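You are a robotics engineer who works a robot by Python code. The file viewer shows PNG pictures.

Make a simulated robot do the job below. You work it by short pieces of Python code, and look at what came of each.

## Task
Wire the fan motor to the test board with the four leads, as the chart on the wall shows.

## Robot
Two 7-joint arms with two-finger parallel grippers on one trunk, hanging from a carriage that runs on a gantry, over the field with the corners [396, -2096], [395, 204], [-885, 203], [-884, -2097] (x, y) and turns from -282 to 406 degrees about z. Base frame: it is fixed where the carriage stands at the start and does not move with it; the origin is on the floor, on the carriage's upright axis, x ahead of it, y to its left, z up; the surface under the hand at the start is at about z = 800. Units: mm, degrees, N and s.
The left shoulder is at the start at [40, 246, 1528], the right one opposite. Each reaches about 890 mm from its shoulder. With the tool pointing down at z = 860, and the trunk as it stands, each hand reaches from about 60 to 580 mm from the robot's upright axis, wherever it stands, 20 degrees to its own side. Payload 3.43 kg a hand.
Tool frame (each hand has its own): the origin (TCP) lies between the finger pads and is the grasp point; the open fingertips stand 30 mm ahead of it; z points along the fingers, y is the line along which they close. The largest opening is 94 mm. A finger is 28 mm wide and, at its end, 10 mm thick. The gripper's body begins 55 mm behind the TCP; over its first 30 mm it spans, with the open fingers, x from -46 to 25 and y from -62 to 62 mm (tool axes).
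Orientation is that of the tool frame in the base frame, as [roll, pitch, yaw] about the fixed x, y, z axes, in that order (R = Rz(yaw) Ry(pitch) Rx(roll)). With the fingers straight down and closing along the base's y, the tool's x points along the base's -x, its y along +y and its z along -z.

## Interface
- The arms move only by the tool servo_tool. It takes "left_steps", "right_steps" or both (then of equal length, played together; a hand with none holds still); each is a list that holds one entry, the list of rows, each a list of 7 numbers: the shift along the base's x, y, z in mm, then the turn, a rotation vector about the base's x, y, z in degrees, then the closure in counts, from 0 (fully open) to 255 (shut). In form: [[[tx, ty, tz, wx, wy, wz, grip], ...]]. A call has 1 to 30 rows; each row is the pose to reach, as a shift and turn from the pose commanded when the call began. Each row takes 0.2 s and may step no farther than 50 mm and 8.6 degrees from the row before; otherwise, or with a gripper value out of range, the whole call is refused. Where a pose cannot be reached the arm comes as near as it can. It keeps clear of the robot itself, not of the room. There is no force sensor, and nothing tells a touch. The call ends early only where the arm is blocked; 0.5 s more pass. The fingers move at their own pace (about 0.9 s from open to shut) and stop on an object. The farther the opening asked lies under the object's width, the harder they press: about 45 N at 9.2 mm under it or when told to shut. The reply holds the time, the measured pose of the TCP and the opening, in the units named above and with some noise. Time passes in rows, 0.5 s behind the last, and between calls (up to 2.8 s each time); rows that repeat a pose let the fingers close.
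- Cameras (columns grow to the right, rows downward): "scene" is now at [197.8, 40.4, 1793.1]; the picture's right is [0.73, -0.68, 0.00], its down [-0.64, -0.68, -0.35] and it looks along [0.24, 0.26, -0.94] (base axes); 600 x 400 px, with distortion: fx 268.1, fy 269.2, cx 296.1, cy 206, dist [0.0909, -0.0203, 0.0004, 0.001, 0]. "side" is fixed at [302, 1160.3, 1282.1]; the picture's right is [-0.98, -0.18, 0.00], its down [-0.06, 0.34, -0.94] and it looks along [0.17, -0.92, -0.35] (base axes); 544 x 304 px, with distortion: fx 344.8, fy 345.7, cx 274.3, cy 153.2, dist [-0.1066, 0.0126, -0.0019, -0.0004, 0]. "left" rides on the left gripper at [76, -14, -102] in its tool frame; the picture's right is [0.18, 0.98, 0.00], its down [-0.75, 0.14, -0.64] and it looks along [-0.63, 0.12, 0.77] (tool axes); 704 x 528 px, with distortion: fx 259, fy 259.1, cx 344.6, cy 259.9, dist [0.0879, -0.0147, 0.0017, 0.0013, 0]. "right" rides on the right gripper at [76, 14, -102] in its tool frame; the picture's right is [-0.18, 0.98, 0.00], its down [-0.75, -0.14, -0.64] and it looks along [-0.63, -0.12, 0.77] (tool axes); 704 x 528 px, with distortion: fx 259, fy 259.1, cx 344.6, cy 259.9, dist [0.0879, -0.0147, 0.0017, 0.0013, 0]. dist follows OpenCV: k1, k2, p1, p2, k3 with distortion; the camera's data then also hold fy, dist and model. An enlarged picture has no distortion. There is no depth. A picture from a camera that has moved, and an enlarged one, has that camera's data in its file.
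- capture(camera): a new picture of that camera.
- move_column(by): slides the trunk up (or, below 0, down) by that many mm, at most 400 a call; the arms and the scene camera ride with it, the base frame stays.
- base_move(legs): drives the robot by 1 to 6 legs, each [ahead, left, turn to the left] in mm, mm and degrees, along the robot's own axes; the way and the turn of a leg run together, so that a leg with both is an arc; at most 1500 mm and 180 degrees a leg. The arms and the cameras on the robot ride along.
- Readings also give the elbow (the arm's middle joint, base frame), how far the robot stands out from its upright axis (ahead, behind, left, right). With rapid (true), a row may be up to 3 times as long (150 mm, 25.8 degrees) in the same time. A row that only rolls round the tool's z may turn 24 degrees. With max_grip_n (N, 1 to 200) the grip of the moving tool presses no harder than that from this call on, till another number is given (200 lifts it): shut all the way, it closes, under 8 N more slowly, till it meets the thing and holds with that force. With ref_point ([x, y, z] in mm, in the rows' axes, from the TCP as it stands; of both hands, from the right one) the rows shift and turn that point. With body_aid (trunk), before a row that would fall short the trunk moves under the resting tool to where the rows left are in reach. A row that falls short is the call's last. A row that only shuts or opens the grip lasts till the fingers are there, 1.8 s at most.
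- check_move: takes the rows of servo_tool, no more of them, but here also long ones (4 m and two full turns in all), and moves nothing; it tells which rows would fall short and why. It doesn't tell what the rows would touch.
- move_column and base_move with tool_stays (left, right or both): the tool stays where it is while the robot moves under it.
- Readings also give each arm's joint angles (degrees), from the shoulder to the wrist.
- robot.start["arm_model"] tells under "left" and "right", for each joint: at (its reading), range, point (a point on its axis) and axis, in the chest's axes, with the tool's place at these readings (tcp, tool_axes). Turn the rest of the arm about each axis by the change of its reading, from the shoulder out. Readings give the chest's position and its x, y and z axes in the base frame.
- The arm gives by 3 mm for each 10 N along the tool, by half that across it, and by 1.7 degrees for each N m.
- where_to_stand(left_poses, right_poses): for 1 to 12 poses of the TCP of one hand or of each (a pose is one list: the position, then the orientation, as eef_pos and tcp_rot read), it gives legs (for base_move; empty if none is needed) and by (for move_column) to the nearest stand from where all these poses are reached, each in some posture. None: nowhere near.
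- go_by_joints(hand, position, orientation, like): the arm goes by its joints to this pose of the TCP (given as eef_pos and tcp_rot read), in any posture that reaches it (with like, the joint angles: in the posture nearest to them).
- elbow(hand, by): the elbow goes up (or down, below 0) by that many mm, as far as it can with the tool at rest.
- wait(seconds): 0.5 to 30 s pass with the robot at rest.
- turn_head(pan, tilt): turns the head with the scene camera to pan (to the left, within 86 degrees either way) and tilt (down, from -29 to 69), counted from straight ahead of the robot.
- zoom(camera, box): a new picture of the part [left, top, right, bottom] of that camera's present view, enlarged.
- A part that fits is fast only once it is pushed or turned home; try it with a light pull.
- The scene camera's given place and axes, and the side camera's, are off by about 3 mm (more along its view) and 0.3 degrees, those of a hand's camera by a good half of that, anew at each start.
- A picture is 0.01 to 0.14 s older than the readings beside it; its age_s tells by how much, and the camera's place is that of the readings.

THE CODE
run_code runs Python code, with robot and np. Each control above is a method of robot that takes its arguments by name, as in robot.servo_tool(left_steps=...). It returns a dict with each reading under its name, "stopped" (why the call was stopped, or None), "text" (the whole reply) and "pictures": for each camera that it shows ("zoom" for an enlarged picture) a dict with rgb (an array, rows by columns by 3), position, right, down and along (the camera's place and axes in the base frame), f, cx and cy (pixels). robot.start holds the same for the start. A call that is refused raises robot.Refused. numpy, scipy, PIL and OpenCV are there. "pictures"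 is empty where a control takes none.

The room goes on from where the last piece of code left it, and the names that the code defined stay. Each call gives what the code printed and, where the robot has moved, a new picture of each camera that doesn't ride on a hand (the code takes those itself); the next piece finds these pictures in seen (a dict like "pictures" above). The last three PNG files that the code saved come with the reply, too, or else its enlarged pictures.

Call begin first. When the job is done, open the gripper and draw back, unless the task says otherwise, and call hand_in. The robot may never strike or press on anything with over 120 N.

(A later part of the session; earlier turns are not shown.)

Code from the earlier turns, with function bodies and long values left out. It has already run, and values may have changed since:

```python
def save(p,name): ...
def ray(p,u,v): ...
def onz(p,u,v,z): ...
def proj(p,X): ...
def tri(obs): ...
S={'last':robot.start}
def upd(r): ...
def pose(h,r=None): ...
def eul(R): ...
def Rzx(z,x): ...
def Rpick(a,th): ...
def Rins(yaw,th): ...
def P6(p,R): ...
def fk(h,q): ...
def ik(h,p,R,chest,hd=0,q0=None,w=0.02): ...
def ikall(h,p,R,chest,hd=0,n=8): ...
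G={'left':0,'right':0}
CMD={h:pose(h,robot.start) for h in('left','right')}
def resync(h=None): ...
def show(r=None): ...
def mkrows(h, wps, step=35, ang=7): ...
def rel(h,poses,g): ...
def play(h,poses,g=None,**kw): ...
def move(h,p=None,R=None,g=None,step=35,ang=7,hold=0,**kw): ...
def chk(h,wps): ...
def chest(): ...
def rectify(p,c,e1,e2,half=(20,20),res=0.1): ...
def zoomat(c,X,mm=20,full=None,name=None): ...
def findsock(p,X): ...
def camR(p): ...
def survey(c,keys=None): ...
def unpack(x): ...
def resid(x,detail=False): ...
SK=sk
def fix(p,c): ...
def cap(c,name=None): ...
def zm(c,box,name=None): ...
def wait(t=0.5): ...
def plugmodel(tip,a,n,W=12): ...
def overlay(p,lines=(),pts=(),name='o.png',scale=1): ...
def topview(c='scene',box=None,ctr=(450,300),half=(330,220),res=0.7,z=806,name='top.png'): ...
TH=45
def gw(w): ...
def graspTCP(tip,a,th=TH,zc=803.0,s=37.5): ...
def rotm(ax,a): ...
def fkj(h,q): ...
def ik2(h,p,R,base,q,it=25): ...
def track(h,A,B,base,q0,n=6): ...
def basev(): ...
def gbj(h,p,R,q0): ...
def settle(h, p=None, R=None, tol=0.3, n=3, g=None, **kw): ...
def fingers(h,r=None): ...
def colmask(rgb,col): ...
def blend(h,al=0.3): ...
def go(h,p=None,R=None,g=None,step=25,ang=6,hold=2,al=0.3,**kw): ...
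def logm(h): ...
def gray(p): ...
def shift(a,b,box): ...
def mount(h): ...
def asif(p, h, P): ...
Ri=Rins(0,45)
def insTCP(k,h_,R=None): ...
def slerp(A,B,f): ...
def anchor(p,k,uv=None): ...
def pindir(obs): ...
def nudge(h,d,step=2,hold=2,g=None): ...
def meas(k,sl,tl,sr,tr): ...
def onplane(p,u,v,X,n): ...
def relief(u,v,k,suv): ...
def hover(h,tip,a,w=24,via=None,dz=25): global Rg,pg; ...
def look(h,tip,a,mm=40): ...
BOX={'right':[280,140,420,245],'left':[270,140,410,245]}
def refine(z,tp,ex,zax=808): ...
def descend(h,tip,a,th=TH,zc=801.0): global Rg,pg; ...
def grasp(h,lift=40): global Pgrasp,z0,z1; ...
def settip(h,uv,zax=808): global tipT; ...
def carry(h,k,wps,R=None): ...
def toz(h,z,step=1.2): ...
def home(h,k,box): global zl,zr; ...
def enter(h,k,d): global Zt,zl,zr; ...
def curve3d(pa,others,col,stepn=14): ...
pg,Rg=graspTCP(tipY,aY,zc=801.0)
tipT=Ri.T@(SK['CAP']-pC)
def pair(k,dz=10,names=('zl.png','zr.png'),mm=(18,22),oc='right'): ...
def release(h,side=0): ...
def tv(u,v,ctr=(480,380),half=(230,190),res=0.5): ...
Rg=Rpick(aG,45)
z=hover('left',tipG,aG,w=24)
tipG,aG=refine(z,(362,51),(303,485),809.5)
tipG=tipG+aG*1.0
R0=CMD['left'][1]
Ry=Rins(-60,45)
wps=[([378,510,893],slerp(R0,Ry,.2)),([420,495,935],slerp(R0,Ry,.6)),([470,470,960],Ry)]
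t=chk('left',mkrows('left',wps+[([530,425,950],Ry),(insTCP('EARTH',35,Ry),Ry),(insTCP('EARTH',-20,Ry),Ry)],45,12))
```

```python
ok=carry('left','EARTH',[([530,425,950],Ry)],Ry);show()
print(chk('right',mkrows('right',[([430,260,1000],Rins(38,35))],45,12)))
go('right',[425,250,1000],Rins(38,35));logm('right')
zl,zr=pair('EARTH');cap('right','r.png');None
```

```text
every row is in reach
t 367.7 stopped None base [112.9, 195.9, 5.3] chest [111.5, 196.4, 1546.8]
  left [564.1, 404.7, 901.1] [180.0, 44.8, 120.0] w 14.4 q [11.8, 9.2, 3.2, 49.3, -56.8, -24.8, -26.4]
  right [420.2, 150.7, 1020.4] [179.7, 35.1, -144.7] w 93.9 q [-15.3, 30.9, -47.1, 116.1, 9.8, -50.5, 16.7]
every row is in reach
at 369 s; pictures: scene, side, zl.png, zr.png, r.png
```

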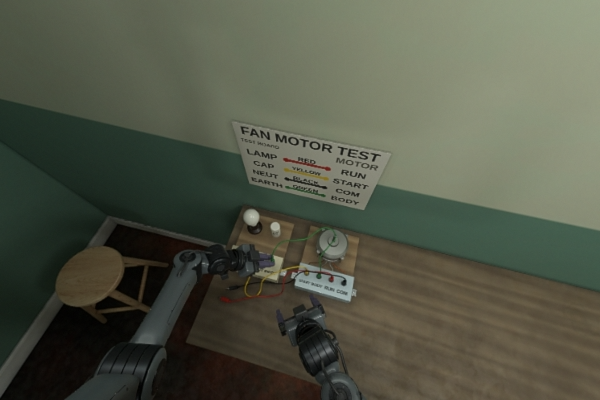

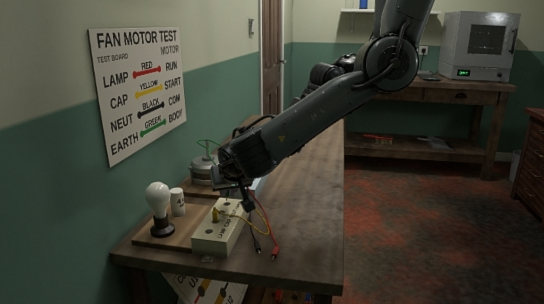

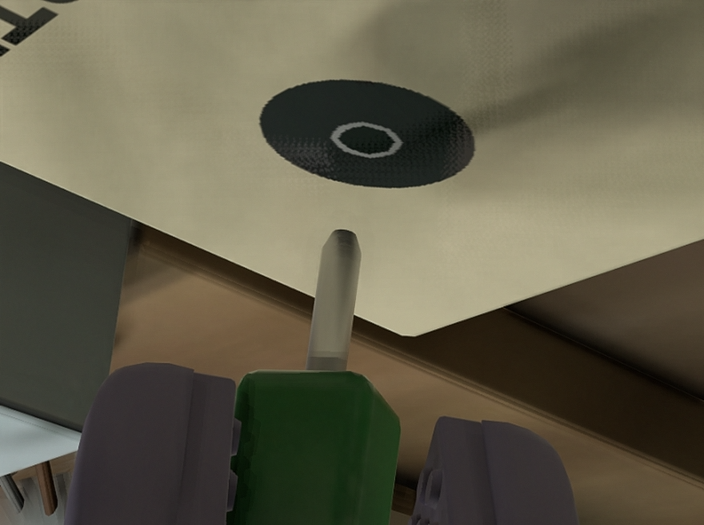

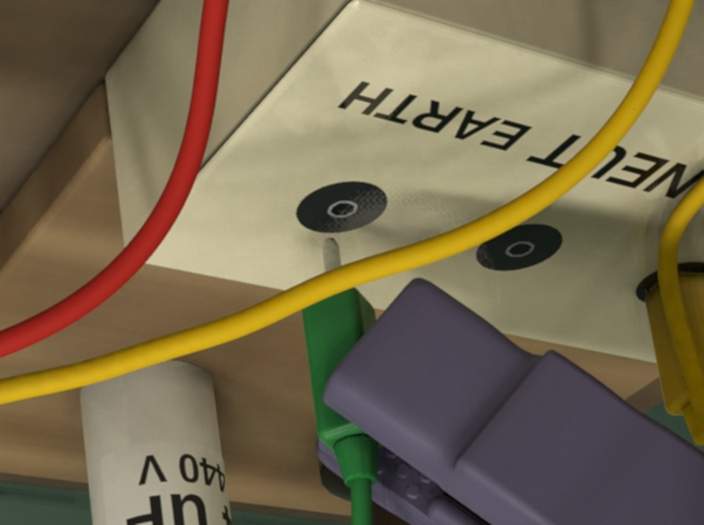

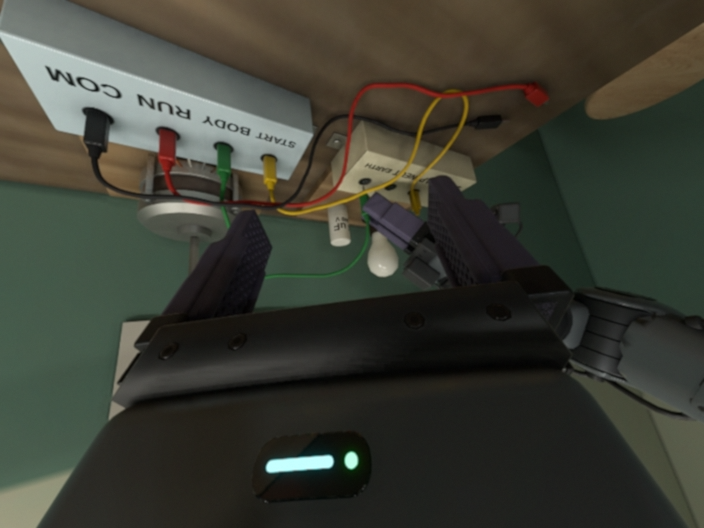

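```python
d=meas('EARTH',(367.3,136),(343,231),(341.5,207.5),(331,239))
a_,b_=anchor(zl,'EARTH',(367.3,136)),anchor(zr,'EARTH',(341.5,207.5))
print('dir',np.degrees(pindir([(a_,(343,231),(326.5,370)),(b_,(331,239),(359,480))])[:2]))
nudge('left',[-d[0],-d[1],-(d[2]-2)]);zl,zr=pair('EARTH')
```

```text
tip-sock [ 0.93 -3.02  7.17] [0.0, 0.0]
dir [-1.69  0.78]
at 371 s; pictures: scene, side, zl.png, zr.png
```

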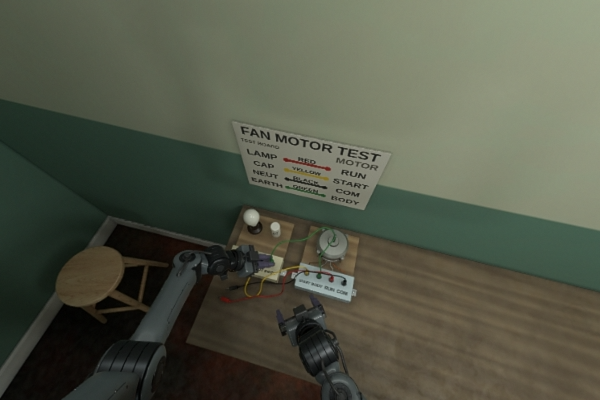

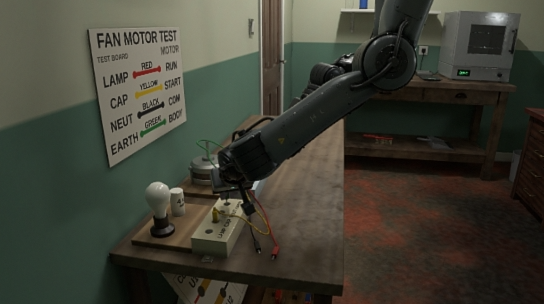

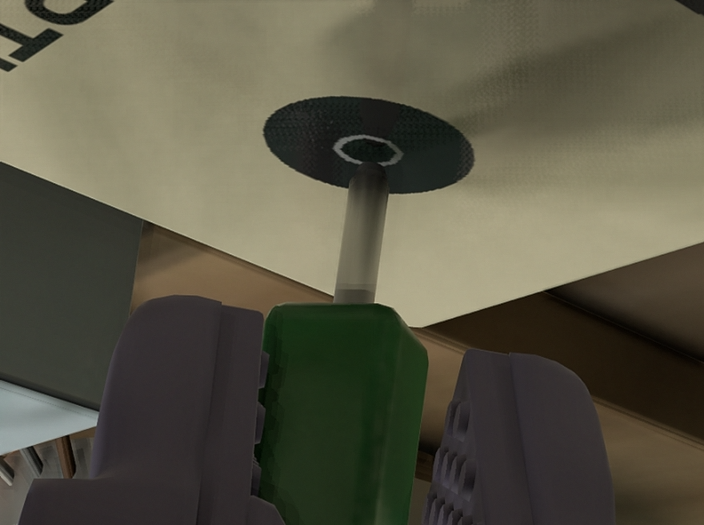

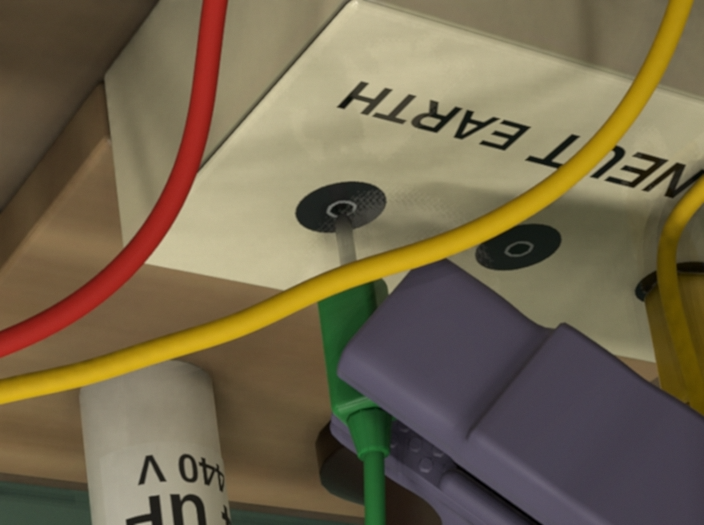

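```python
d=meas('EARTH',(369,147),(371,163),(340.7,207),(341.5,212))
enter('left','EARTH',d)
```

```text
tip-sock [0.24 0.1  1.18] [0.2, 0.2]
[561.9, 406.8, 891.1] [562.67 407.78 889.43] 894.4347821119535
at 373 s; pictures: scene, side, zl.png, zr.png
```

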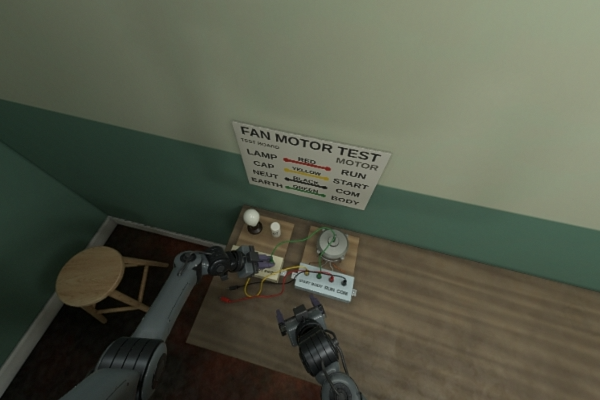

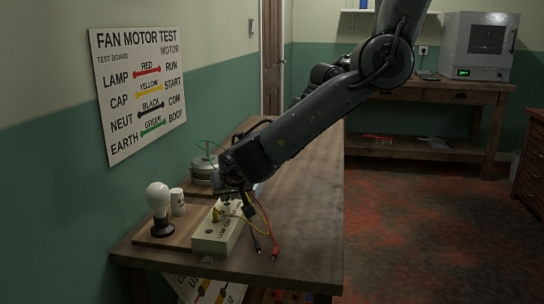

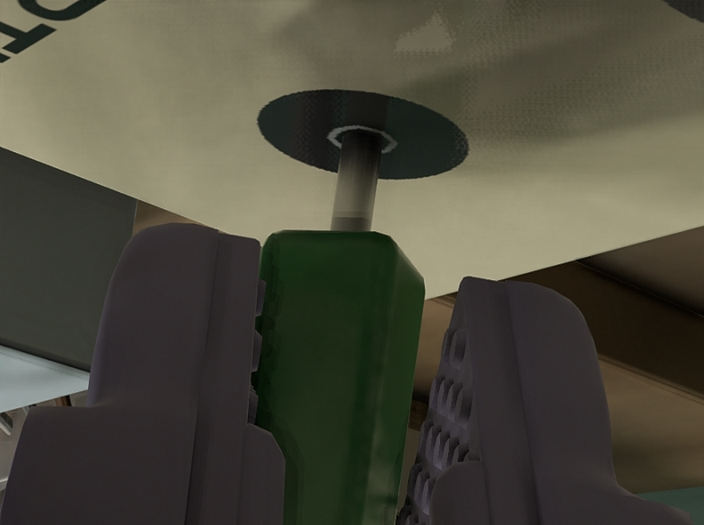

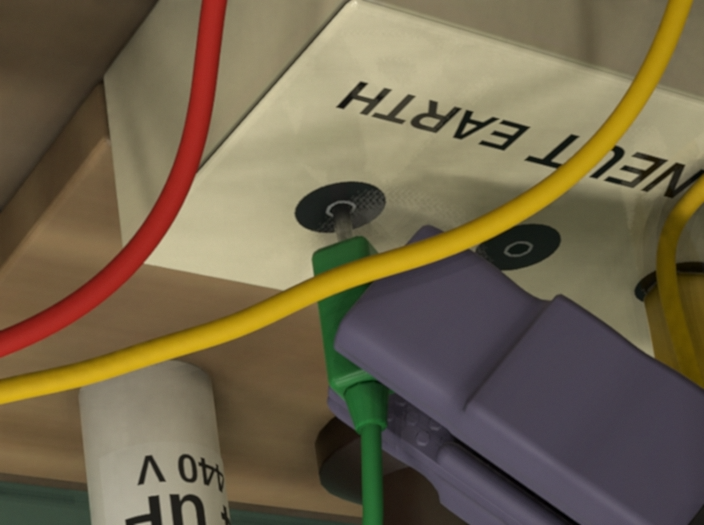

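```python
home('left','EARTH',(325,325,385,385));print(S['last']['left_grip_width'])
```

```text
seat [562.3, 407.3, 879.1] [562.67 407.78 876.43]
press [-0.18 -0.05] 0.99 [562.3, 407.5, 878.9]
pull [0.52 2.2 ] 0.99 [563.2, 407.5, 880.6]
again [-0.4   2.58] 0.99 [563.8, 407.3, 880.1]
rest [-0.17  2.9 ] 0.99 [563.7, 407.0, 880.3]
14.6
at 381 s; pictures: scene, side, zl.png, zr.png
```

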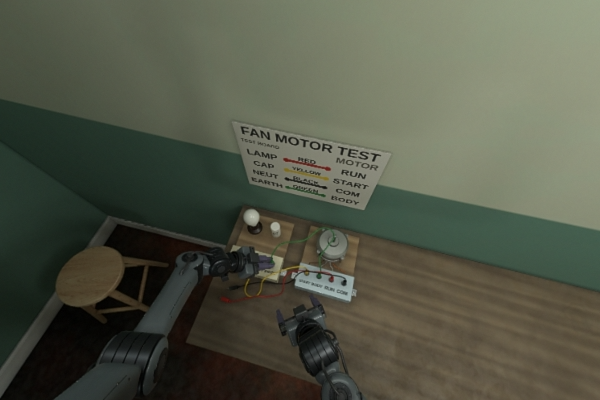

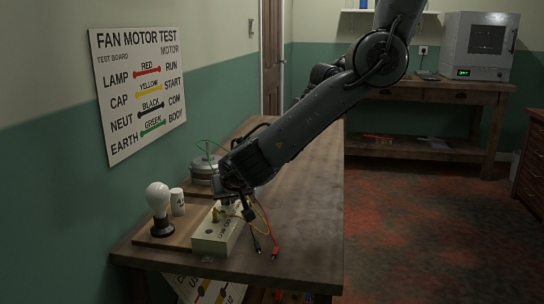

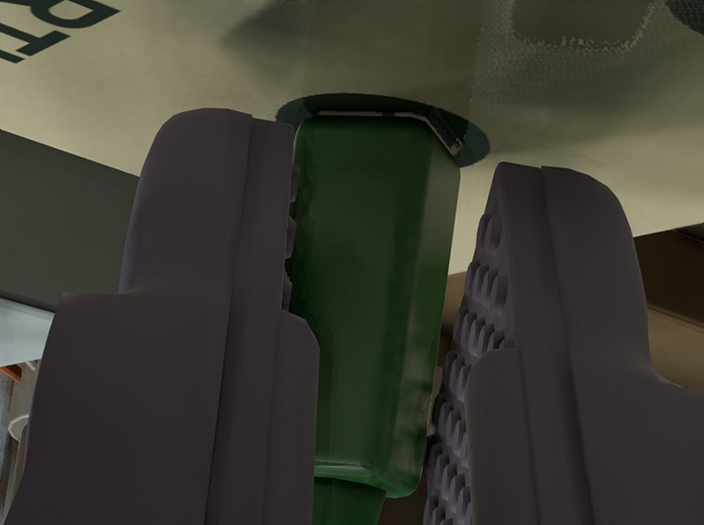

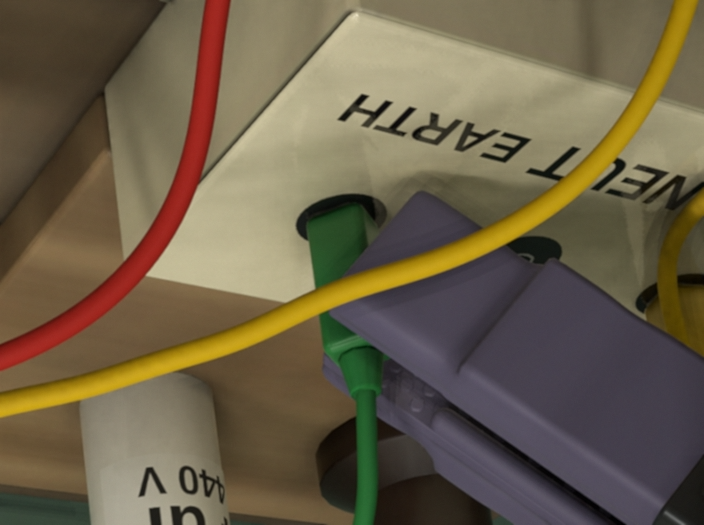

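```python
release('left')
zr=zoomat('right',SK['EARTH']+[0,20,15],55,None,'zr.png')
go('left',[440,590,1010],Rins(-30,40));logm('left')
go('right',[410,130,1020],Rins(35,35));logm('right');show()
pt=topview(ctr=(560,330),half=(280,220),res=0.6,name='top.png');fl=cap('left','l.png')
```

```text
t 389.3 stopped None base [112.9, 195.9, 5.3] chest [111.5, 198.3, 1546.9]
  left [439.8, 588.2, 1011.3] [-179.7, 40.2, 150.1] w 24.2 q [-17.8, 11.9, 31.6, 96.1, -68.2, -30.9, 6.4]
  right [411.2, 129.0, 1020.0] [179.9, 34.9, -145.0] w 93.9 q [-17.7, 34.1, -45.8, 117.8, 9.0, -48.6, 18.3]
at 389 s; pictures: scene, side, zr.png, top.png, l.png
```

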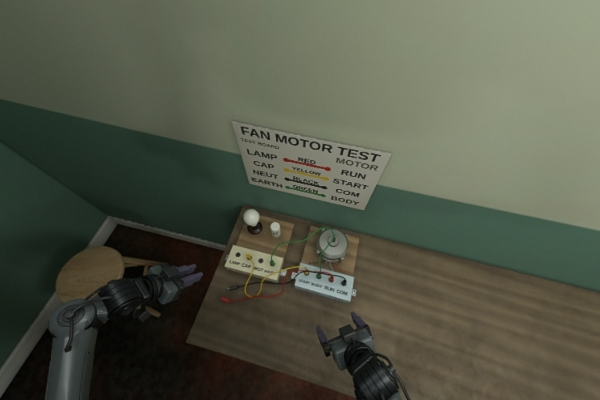

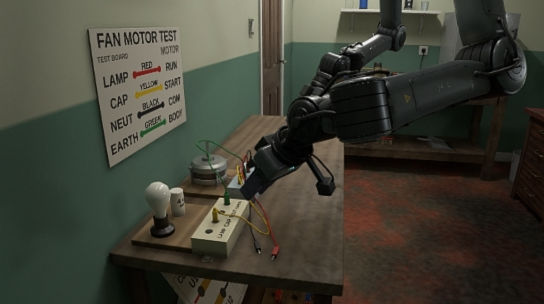

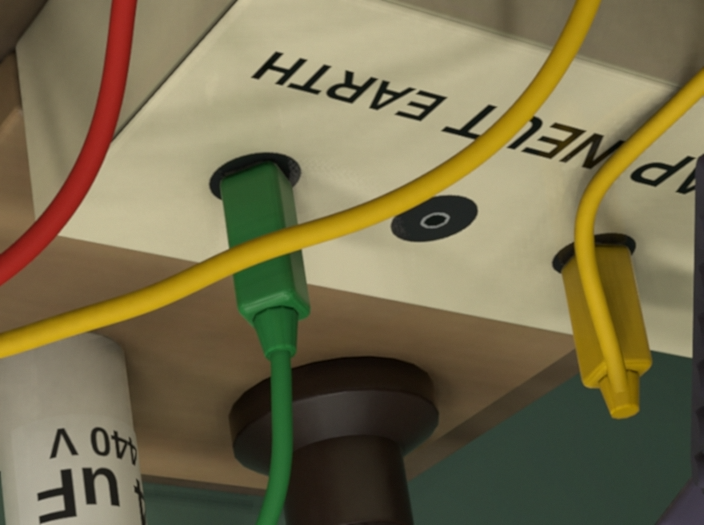

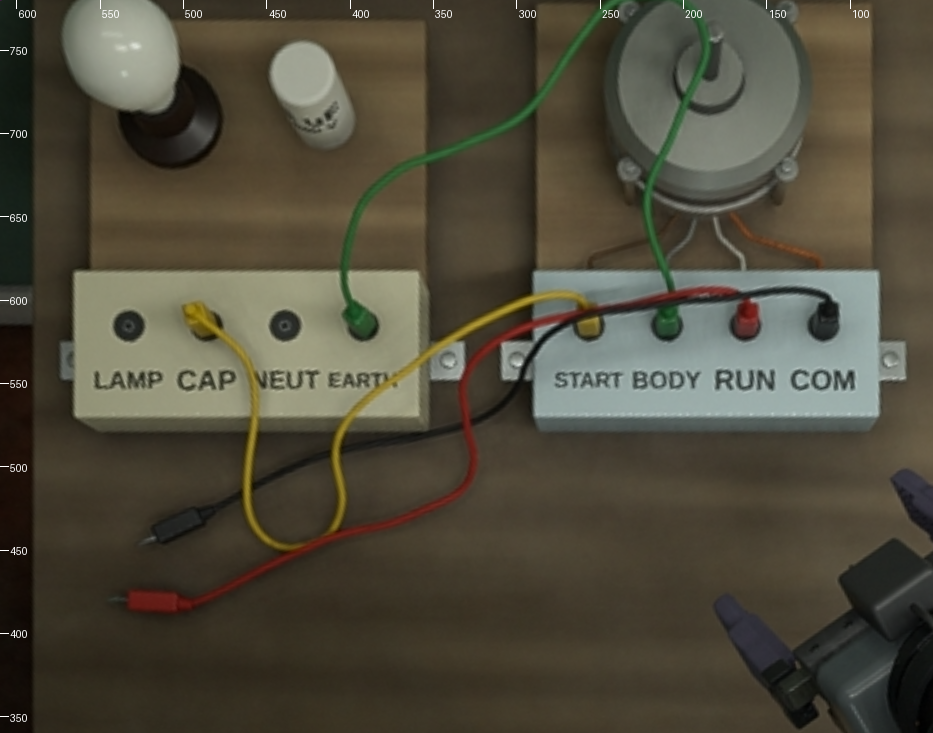

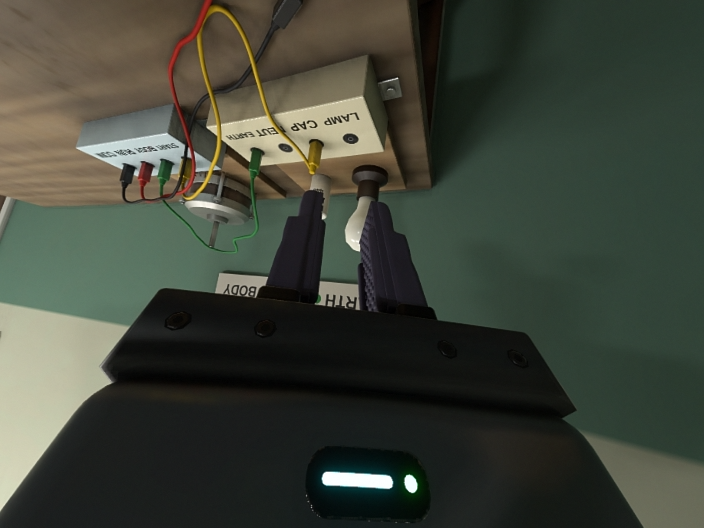

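```python
def hover(h,tip,a,w=24,via=None,dz=25,th=45,s=37.5):
    global pg,Rg
    pg,Rg=graspTCP(tip,a,th=th,zc=801.0,s=s);p0,R0=CMD[h]
    wps=(via or [])+[(pg+[0,0,85],slerp(Rg,Ri,.18)),(pg+[0,0,45],Rg),(pg+[0,0,dz],Rg)]
    t=chk(h,mkrows(h,wps,45,12)+[(pg,Rg)]);print(t)
    if 'every row' not in t: return None
    G[h]=gw(w)
    if not play(h,mkrows(h,wps[:-1],25,6)): return None
    blend(h,.5);logm(h);go(h,pg+[0,0,dz+4],Rg,al=.4);logm(h);go(h,pg+[0,0,dz],Rg,al=.3);logm(h)
    return look(h,tip,a)
def descend(h,tip,a,th=TH,zc=801.0,s=37.5):
    global pg,Rg
    pg,Rg=graspTCP(tip,a,th=th,zc=zc,s=s)
    for dz in(16,7,0):
        if not go(h,pg+[0,0,dz],Rg,step=4,al=0.25 if dz>10 else 0): return False
        logm(h);print(dz,S['last'][h+'_eef_pos'],CMD[h][0])
    zm(h,BOX[h],'zpre.png');return True
kw=dict(ctr=(560,330),half=(280,220),res=0.6)
t,e=tv(139,544,**kw),tv(214,511,**kw);tipK,aK=t,(t-e)/np.linalg.norm(t-e);print(tipK,aK,np.linalg.norm(t-e))
r=upd(robot.move_column(by=-20,tool_stays='both'));resync()
Rg=Rpick(aK,50)
z=hover('left',tipK,aK,w=24,th=50,s=39,via=[([440,520,1000],slerp(Rg,Ri,.6))]);show()
```

```text
[453.6 526.6 808. ] [-0.4   0.92  0.  ] 49.16340102149159
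every row is in reach
t 395.7 stopped None base [112.9, 195.9, 5.3] chest [111.8, 196.2, 1528.1]
  left [472.7, 483.5, 858.4] [-179.9, -40.1, 113.3] w 24.2 q [22.4, 10.0, -45.7, 46.5, -30.4, -90.0, -6.5]
  right [411.6, 129.3, 1019.9] [179.9, 34.9, -145.0] w 93.9 q [-17.8, 34.9, -45.3, 121.2, 8.8, -51.4, 18.6]
at 396 s; pictures: scene, side, f.png, z.png
```

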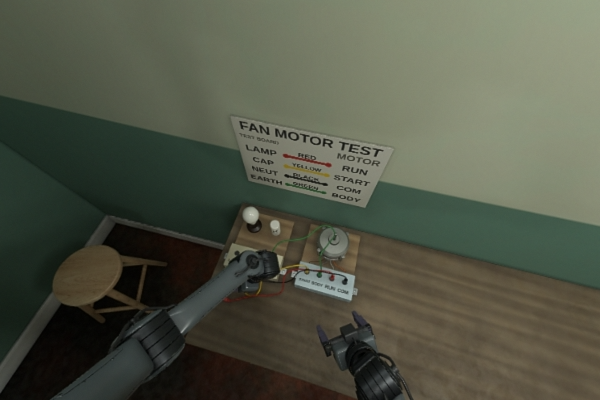

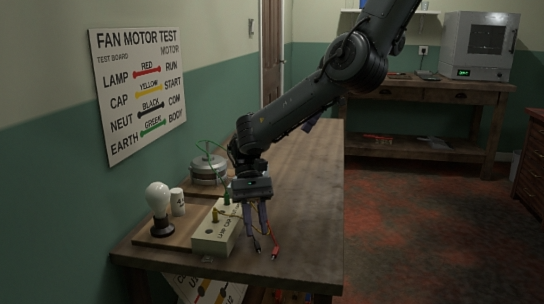

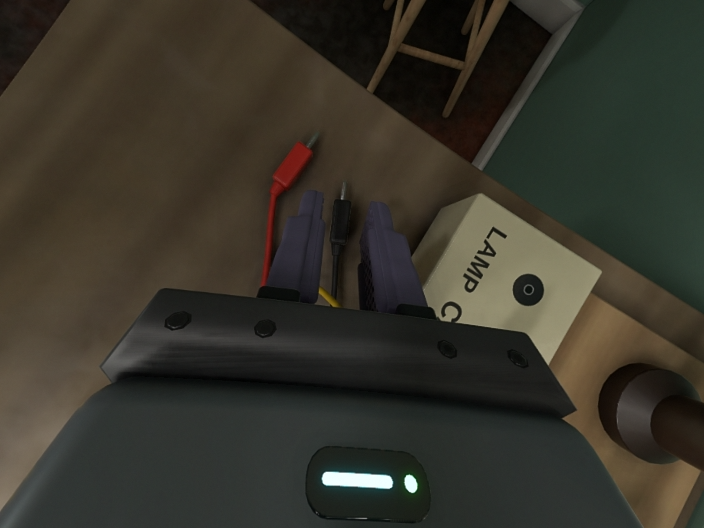

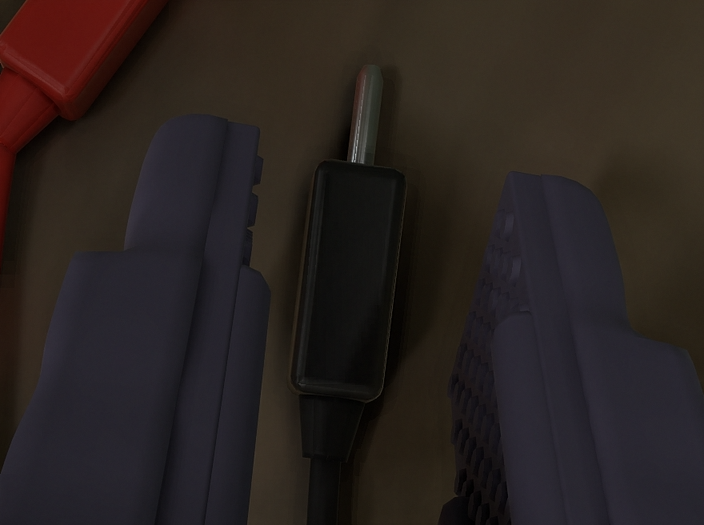

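```python
tipK,aK=refine(z,(372,65),(325,459));print(aK);tipK=tipK+aK*1.0
descend('left',tipK,aK,th=50,s=39)
zs=zoomat('side',tipK-aK*50+[15,0,25],60,name='zs0.png')
```

```text
tip [452.85 526.03 808.  ] exit [474.57 479.53 808.  ] len 51.32337702905084
[-0.42  0.91  0.  ]
16 [473.1, 484.5, 849.5] [472.69 484.01 849.11]
7 [473.6, 483.4, 839.6] [472.55 483.85 839.98]
0 [472.4, 483.3, 832.5] [472.55 483.85 832.98]
at 399 s; pictures: scene, side, zpre.png, zs0.png
```

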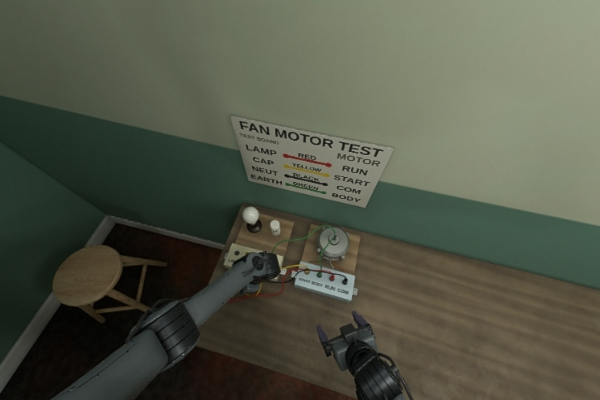

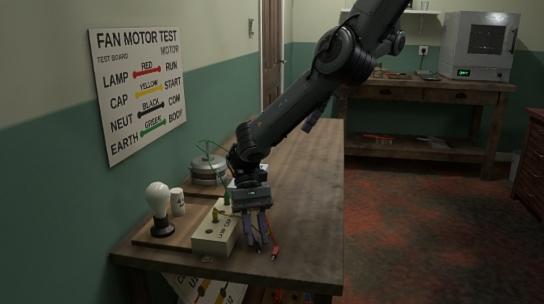

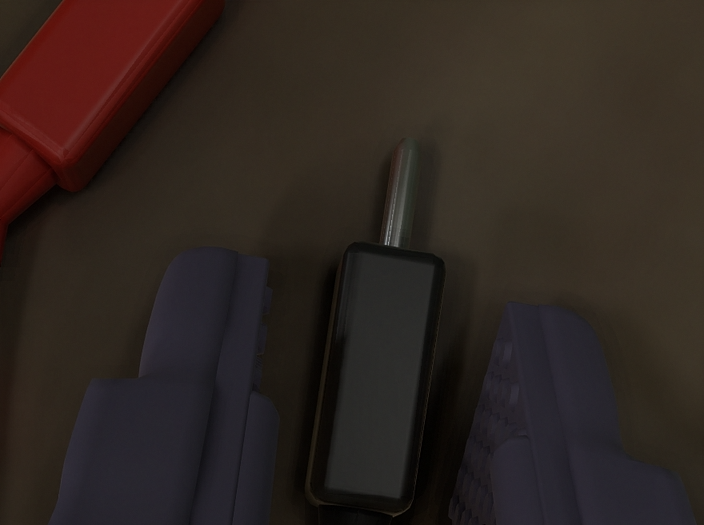

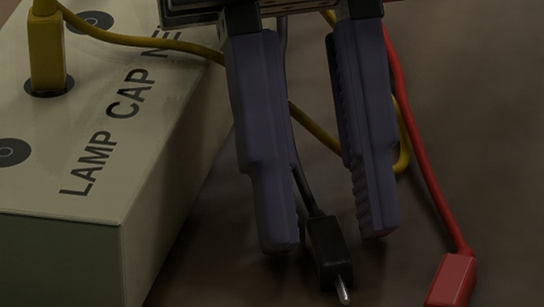

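```python
nudge('left',aK*0.7);grasp('left',22);print(S['last']['left_grip_width'])
Rk=CMD['left'][1]
wps=[([420,478,862],Rk),([370,460,870],Rk)]
print(chk('left',mkrows('left',wps+[([345,430,885],slerp(Rk,Ri,.1))],30,10)))
play('left',mkrows('left',wps,10,5));blend('left');show()
zr=zoomat('right',[470,400,830],130,None,'zr.png')
```

```text
width 10.6
10.6
every row is in reach
t 406.5 stopped None base [112.9, 195.9, 5.3] chest [111.8, 196.2, 1528.1]
  left [370.1, 459.5, 869.1] [-179.8, -40.1, 115.0] w 10.6 q [5.3, 15.5, -41.2, 70.5, -32.8, -100.5, 0.4]
  right [411.6, 129.3, 1019.9] [179.9, 34.9, -145.0] w 93.9 q [-17.8, 34.9, -45.3, 121.2, 8.8, -51.4, 18.6]
at 406 s; pictures: scene, side, z0.png, z1.png, zr.png
```

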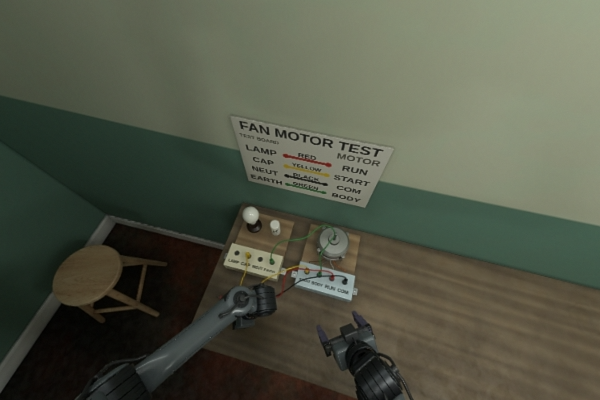

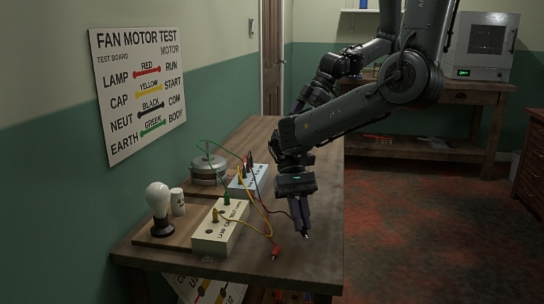

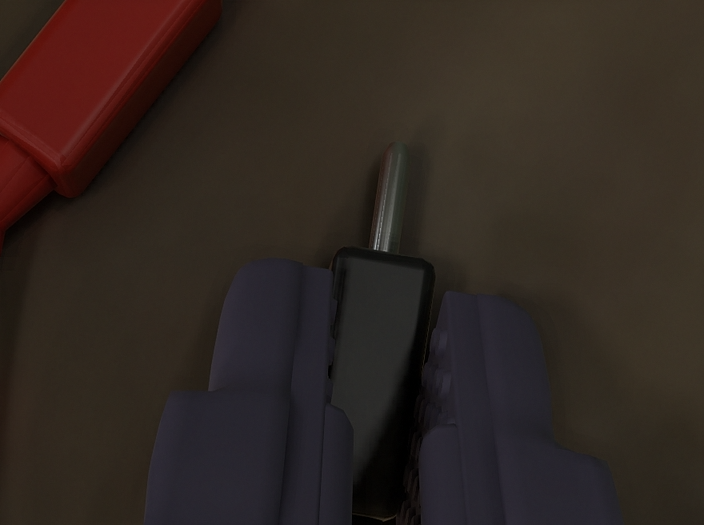

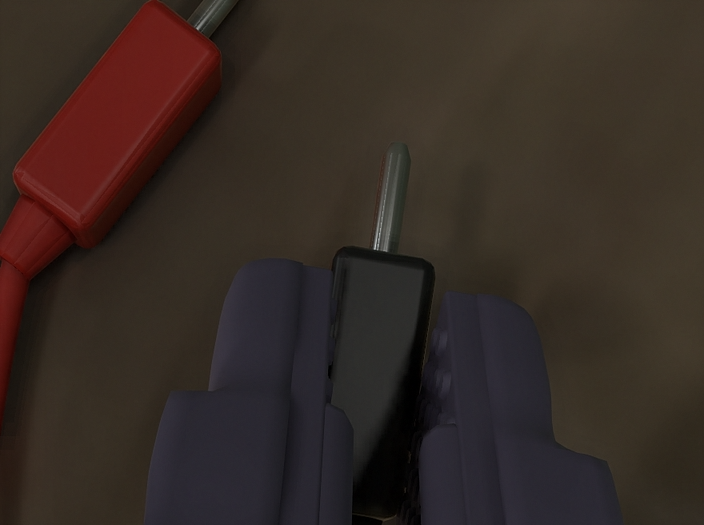

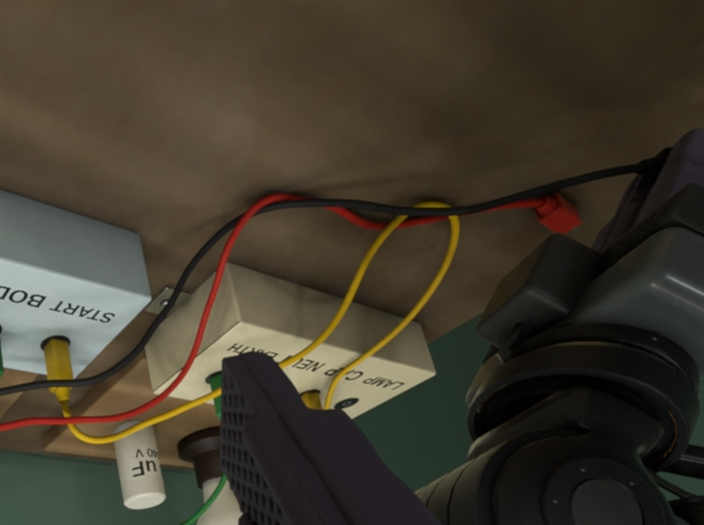

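```python
settip('left',(399,143));tipT[1]=-1.4;R0=CMD['left'][1];Ry=Rins(-20,50)
print('clear of front corner',(tipT-np.array([14,0,30]))@np.array([np.sin(np.radians(50)),0,np.cos(np.radians(50))])-14)
wps=[([380,455,903],slerp(R0,Ry,.2)),([420,450,940],slerp(R0,Ry,.6)),([480,445,950],Ry)]
t=chk('left',mkrows('left',wps+[(insTCP('NEUT',35,Ry),Ry),(insTCP('NEUT',-20,Ry),Ry)],45,12));print(t)
if 'every row' in t: play('left',mkrows('left',wps,15,5));blend('left',.5);logm('left')
show();topview(name='top.png',**kw);zr=zoomat('right',[520,380,870],130,None,'zr.png')
```

```text
tip in tool [19.23 -1.24 48.74]
clear of front corner 2.051731920028921
every row is in reach
t 411.0 stopped None base [112.9, 195.9, 5.3] chest [110.8, 196.5, 1524.9]
  left [480.4, 444.4, 949.8] [-179.6, 49.8, 160.3] w 10.6 q [-23.1, 21.5, -10.8, 98.0, -15.2, -18.1, 12.7]
  right [411.6, 129.2, 1020.0] [179.9, 34.9, -145.0] w 93.9 q [-17.9, 35.0, -45.3, 121.4, 8.8, -51.6, 18.6]
at 411 s; pictures: scene, side, top.png, zr.png
```

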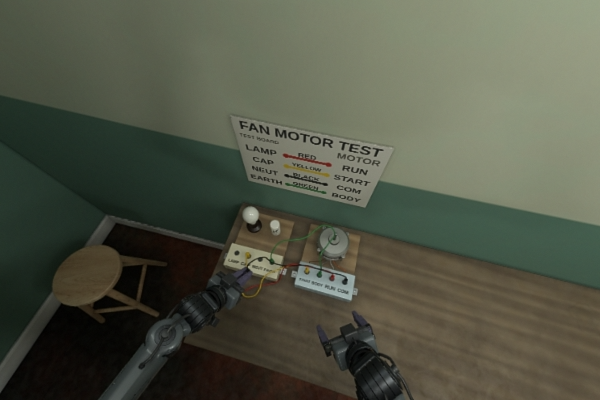

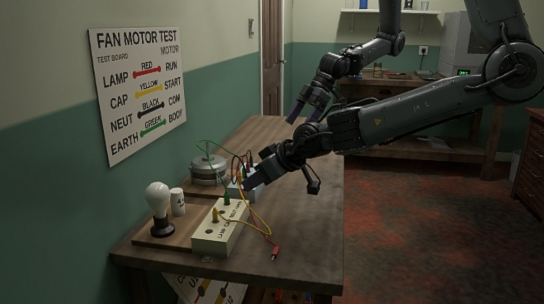

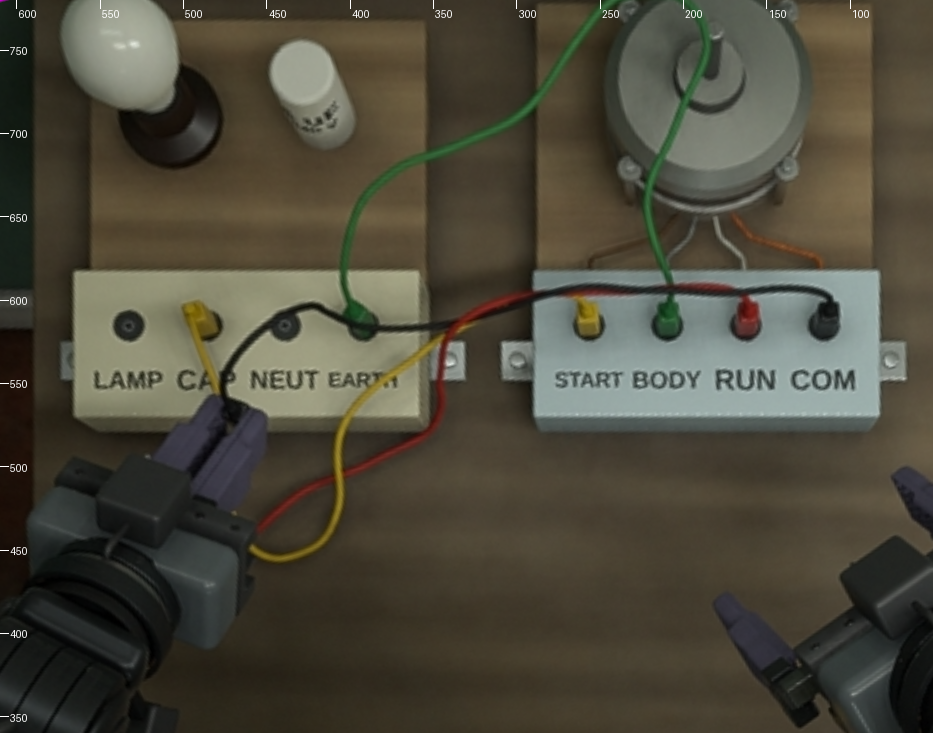

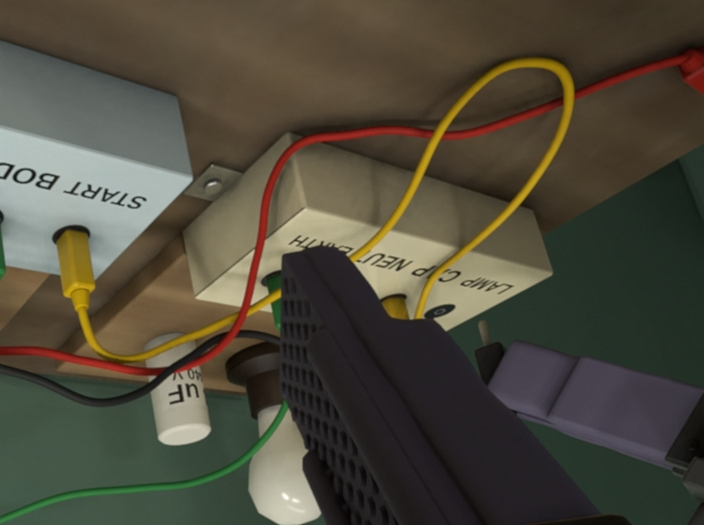

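```python
tipT=tipT+np.array([0.1,0,1.2])
ok=carry('left','NEUT',[([525,440,940],Ry)],Ry);show()
go('right',[430,225,1010],Rins(52,35));logm('right')
zl,zr=pair('NEUT');zs=zoomat('side',SK['NEUT']+[0,0,25],40,name='zs0.png')
```

```text
every row is in reach
t 414.5 stopped None base [112.9, 195.9, 5.3] chest [110.8, 196.6, 1524.9]
  left [551.3, 439.4, 901.0] [-179.6, 50.0, 160.3] w 10.6 q [-8.4, 16.9, -14.5, 78.4, -15.6, -13.6, 9.9]
  right [411.7, 129.4, 1020.0] [179.9, 34.9, -145.0] w 93.9 q [-17.9, 35.0, -45.3, 121.4, 8.8, -51.6, 18.6]
at 416 s; pictures: scene, side, zl.png, zr.png, zs0.png
```

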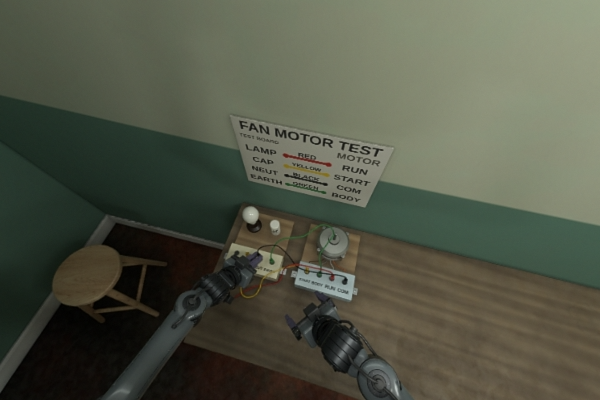

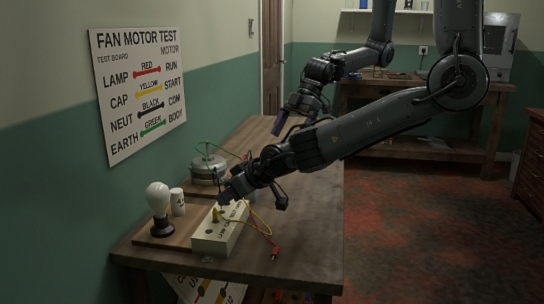

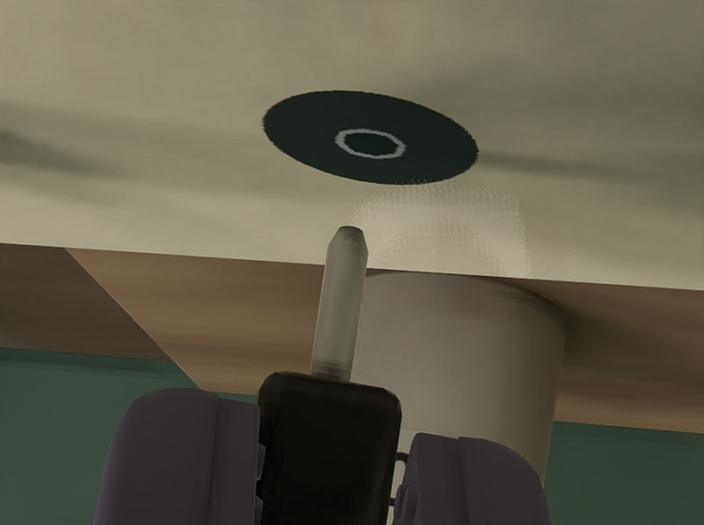

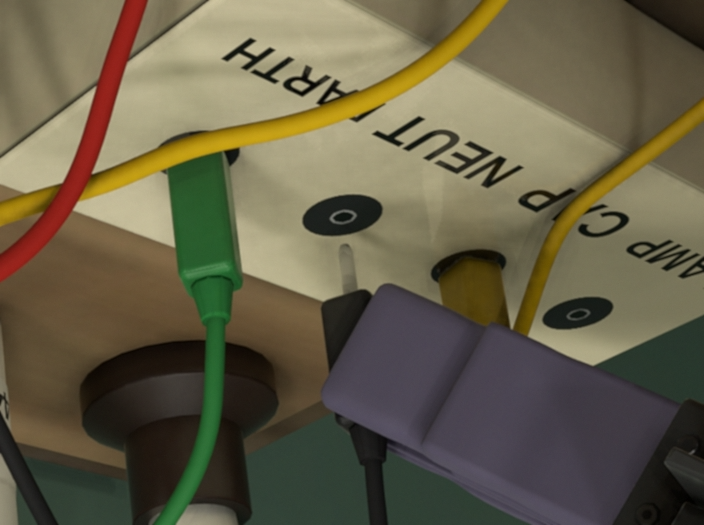

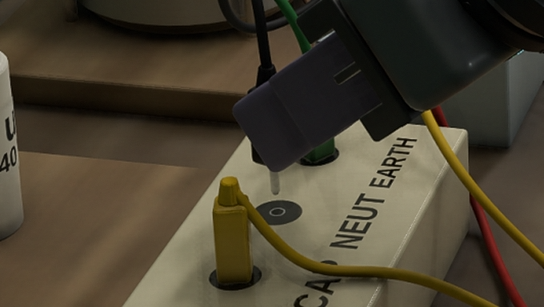

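```python
d=meas('NEUT',(371,139.5),(350.5,227),(342.7,215.5),(345.5,244))
a_,b_=anchor(zl,'NEUT',(371,139.5)),anchor(zr,'NEUT',(342.7,215.5))
print('dir',np.degrees(pindir([(a_,(350.5,227),(330.5,378)),(b_,(345.5,244),(373,462))])[:2]))
nudge('left',[-d[0],-d[1],-(d[2]-2)]);zl,zr=pair('NEUT')
```

```text
tip-sock [-0.1  -0.62  7.46] [0.1, 0.1]
dir [-1.78 -0.62]
at 417 s; pictures: scene, side, zl.png, zr.png
```

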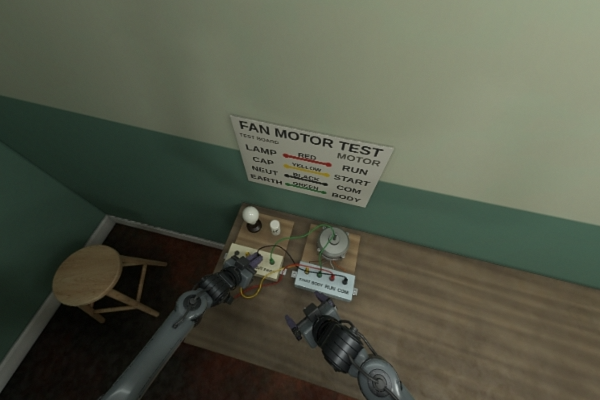

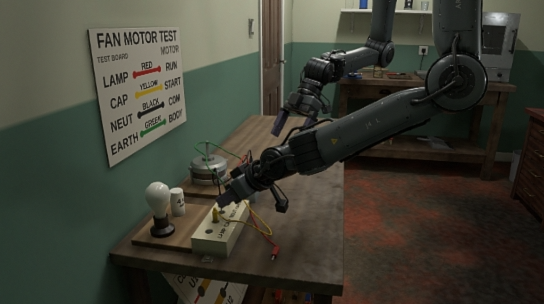

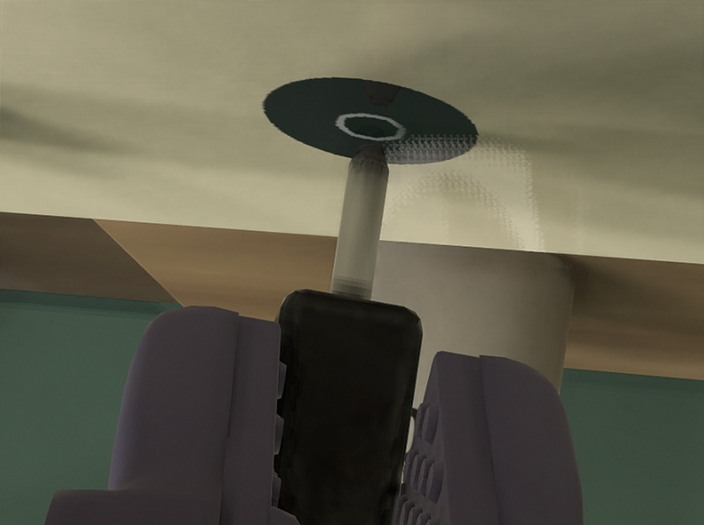

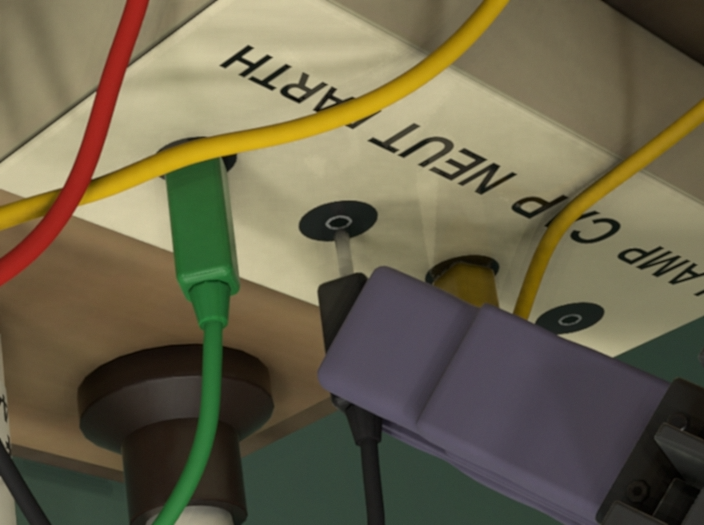

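```python
d=meas('NEUT',(371.3,122.5),(371.5,147),(338.3,221),(340.5,229))
enter('left','NEUT',d)
```

```text
tip-sock [-0.04  0.32  2.03] [0.1, 0.1]
[551.2, 441.3, 889.5] [550.72 440.22 888.37] 893.3660884507433
at 419 s; pictures: scene, side, zl.png, zr.png
```

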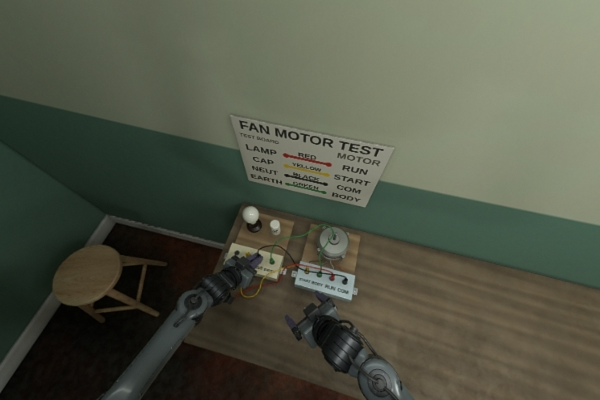

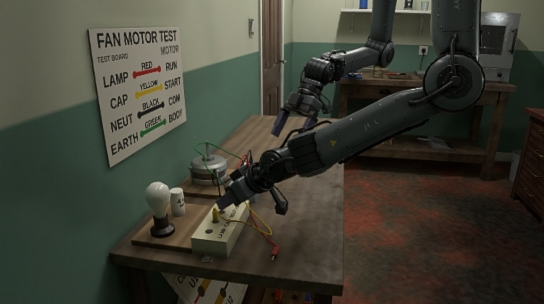

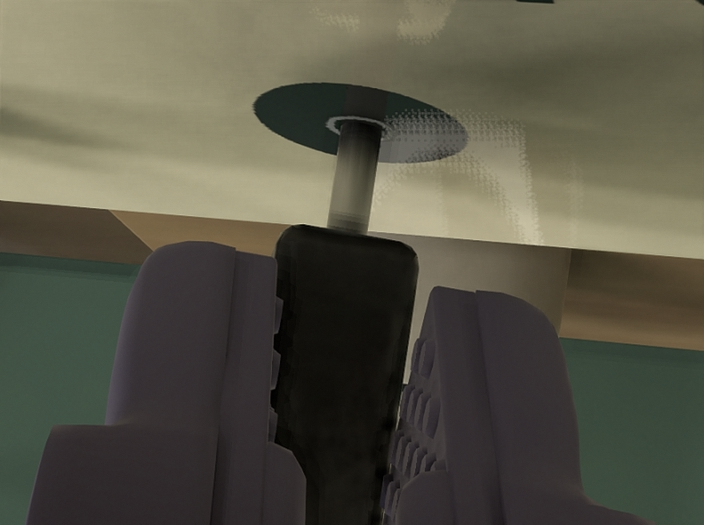

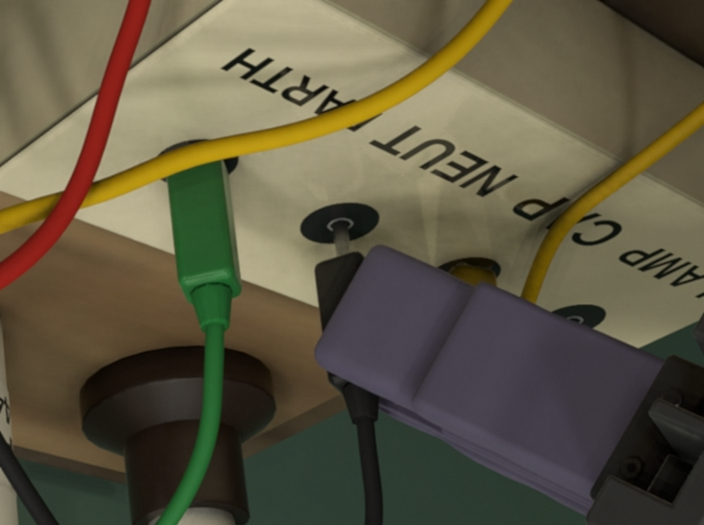

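```python
home('left','NEUT',(320,325,380,385));print(S['last']['left_grip_width']);zs=zoomat('side',SK['NEUT']+[0,0,25],40,name='zs0.png')
```

```text
seat [550.9, 441.3, 879.9] [550.72 440.22 875.37]
press [0.4  1.12] 0.99 [550.8, 441.3, 879.7]
pull [-0.49 -1.12] 0.99 [551.2, 440.9, 880.2]
again [ 0.68 -0.69] 0.99 [550.8, 441.2, 879.8]
rest [ 0.53 -0.78] 1.0 [551.0, 441.1, 879.9]
10.6
at 427 s; pictures: scene, side, zl.png, zr.png, zs0.png
```

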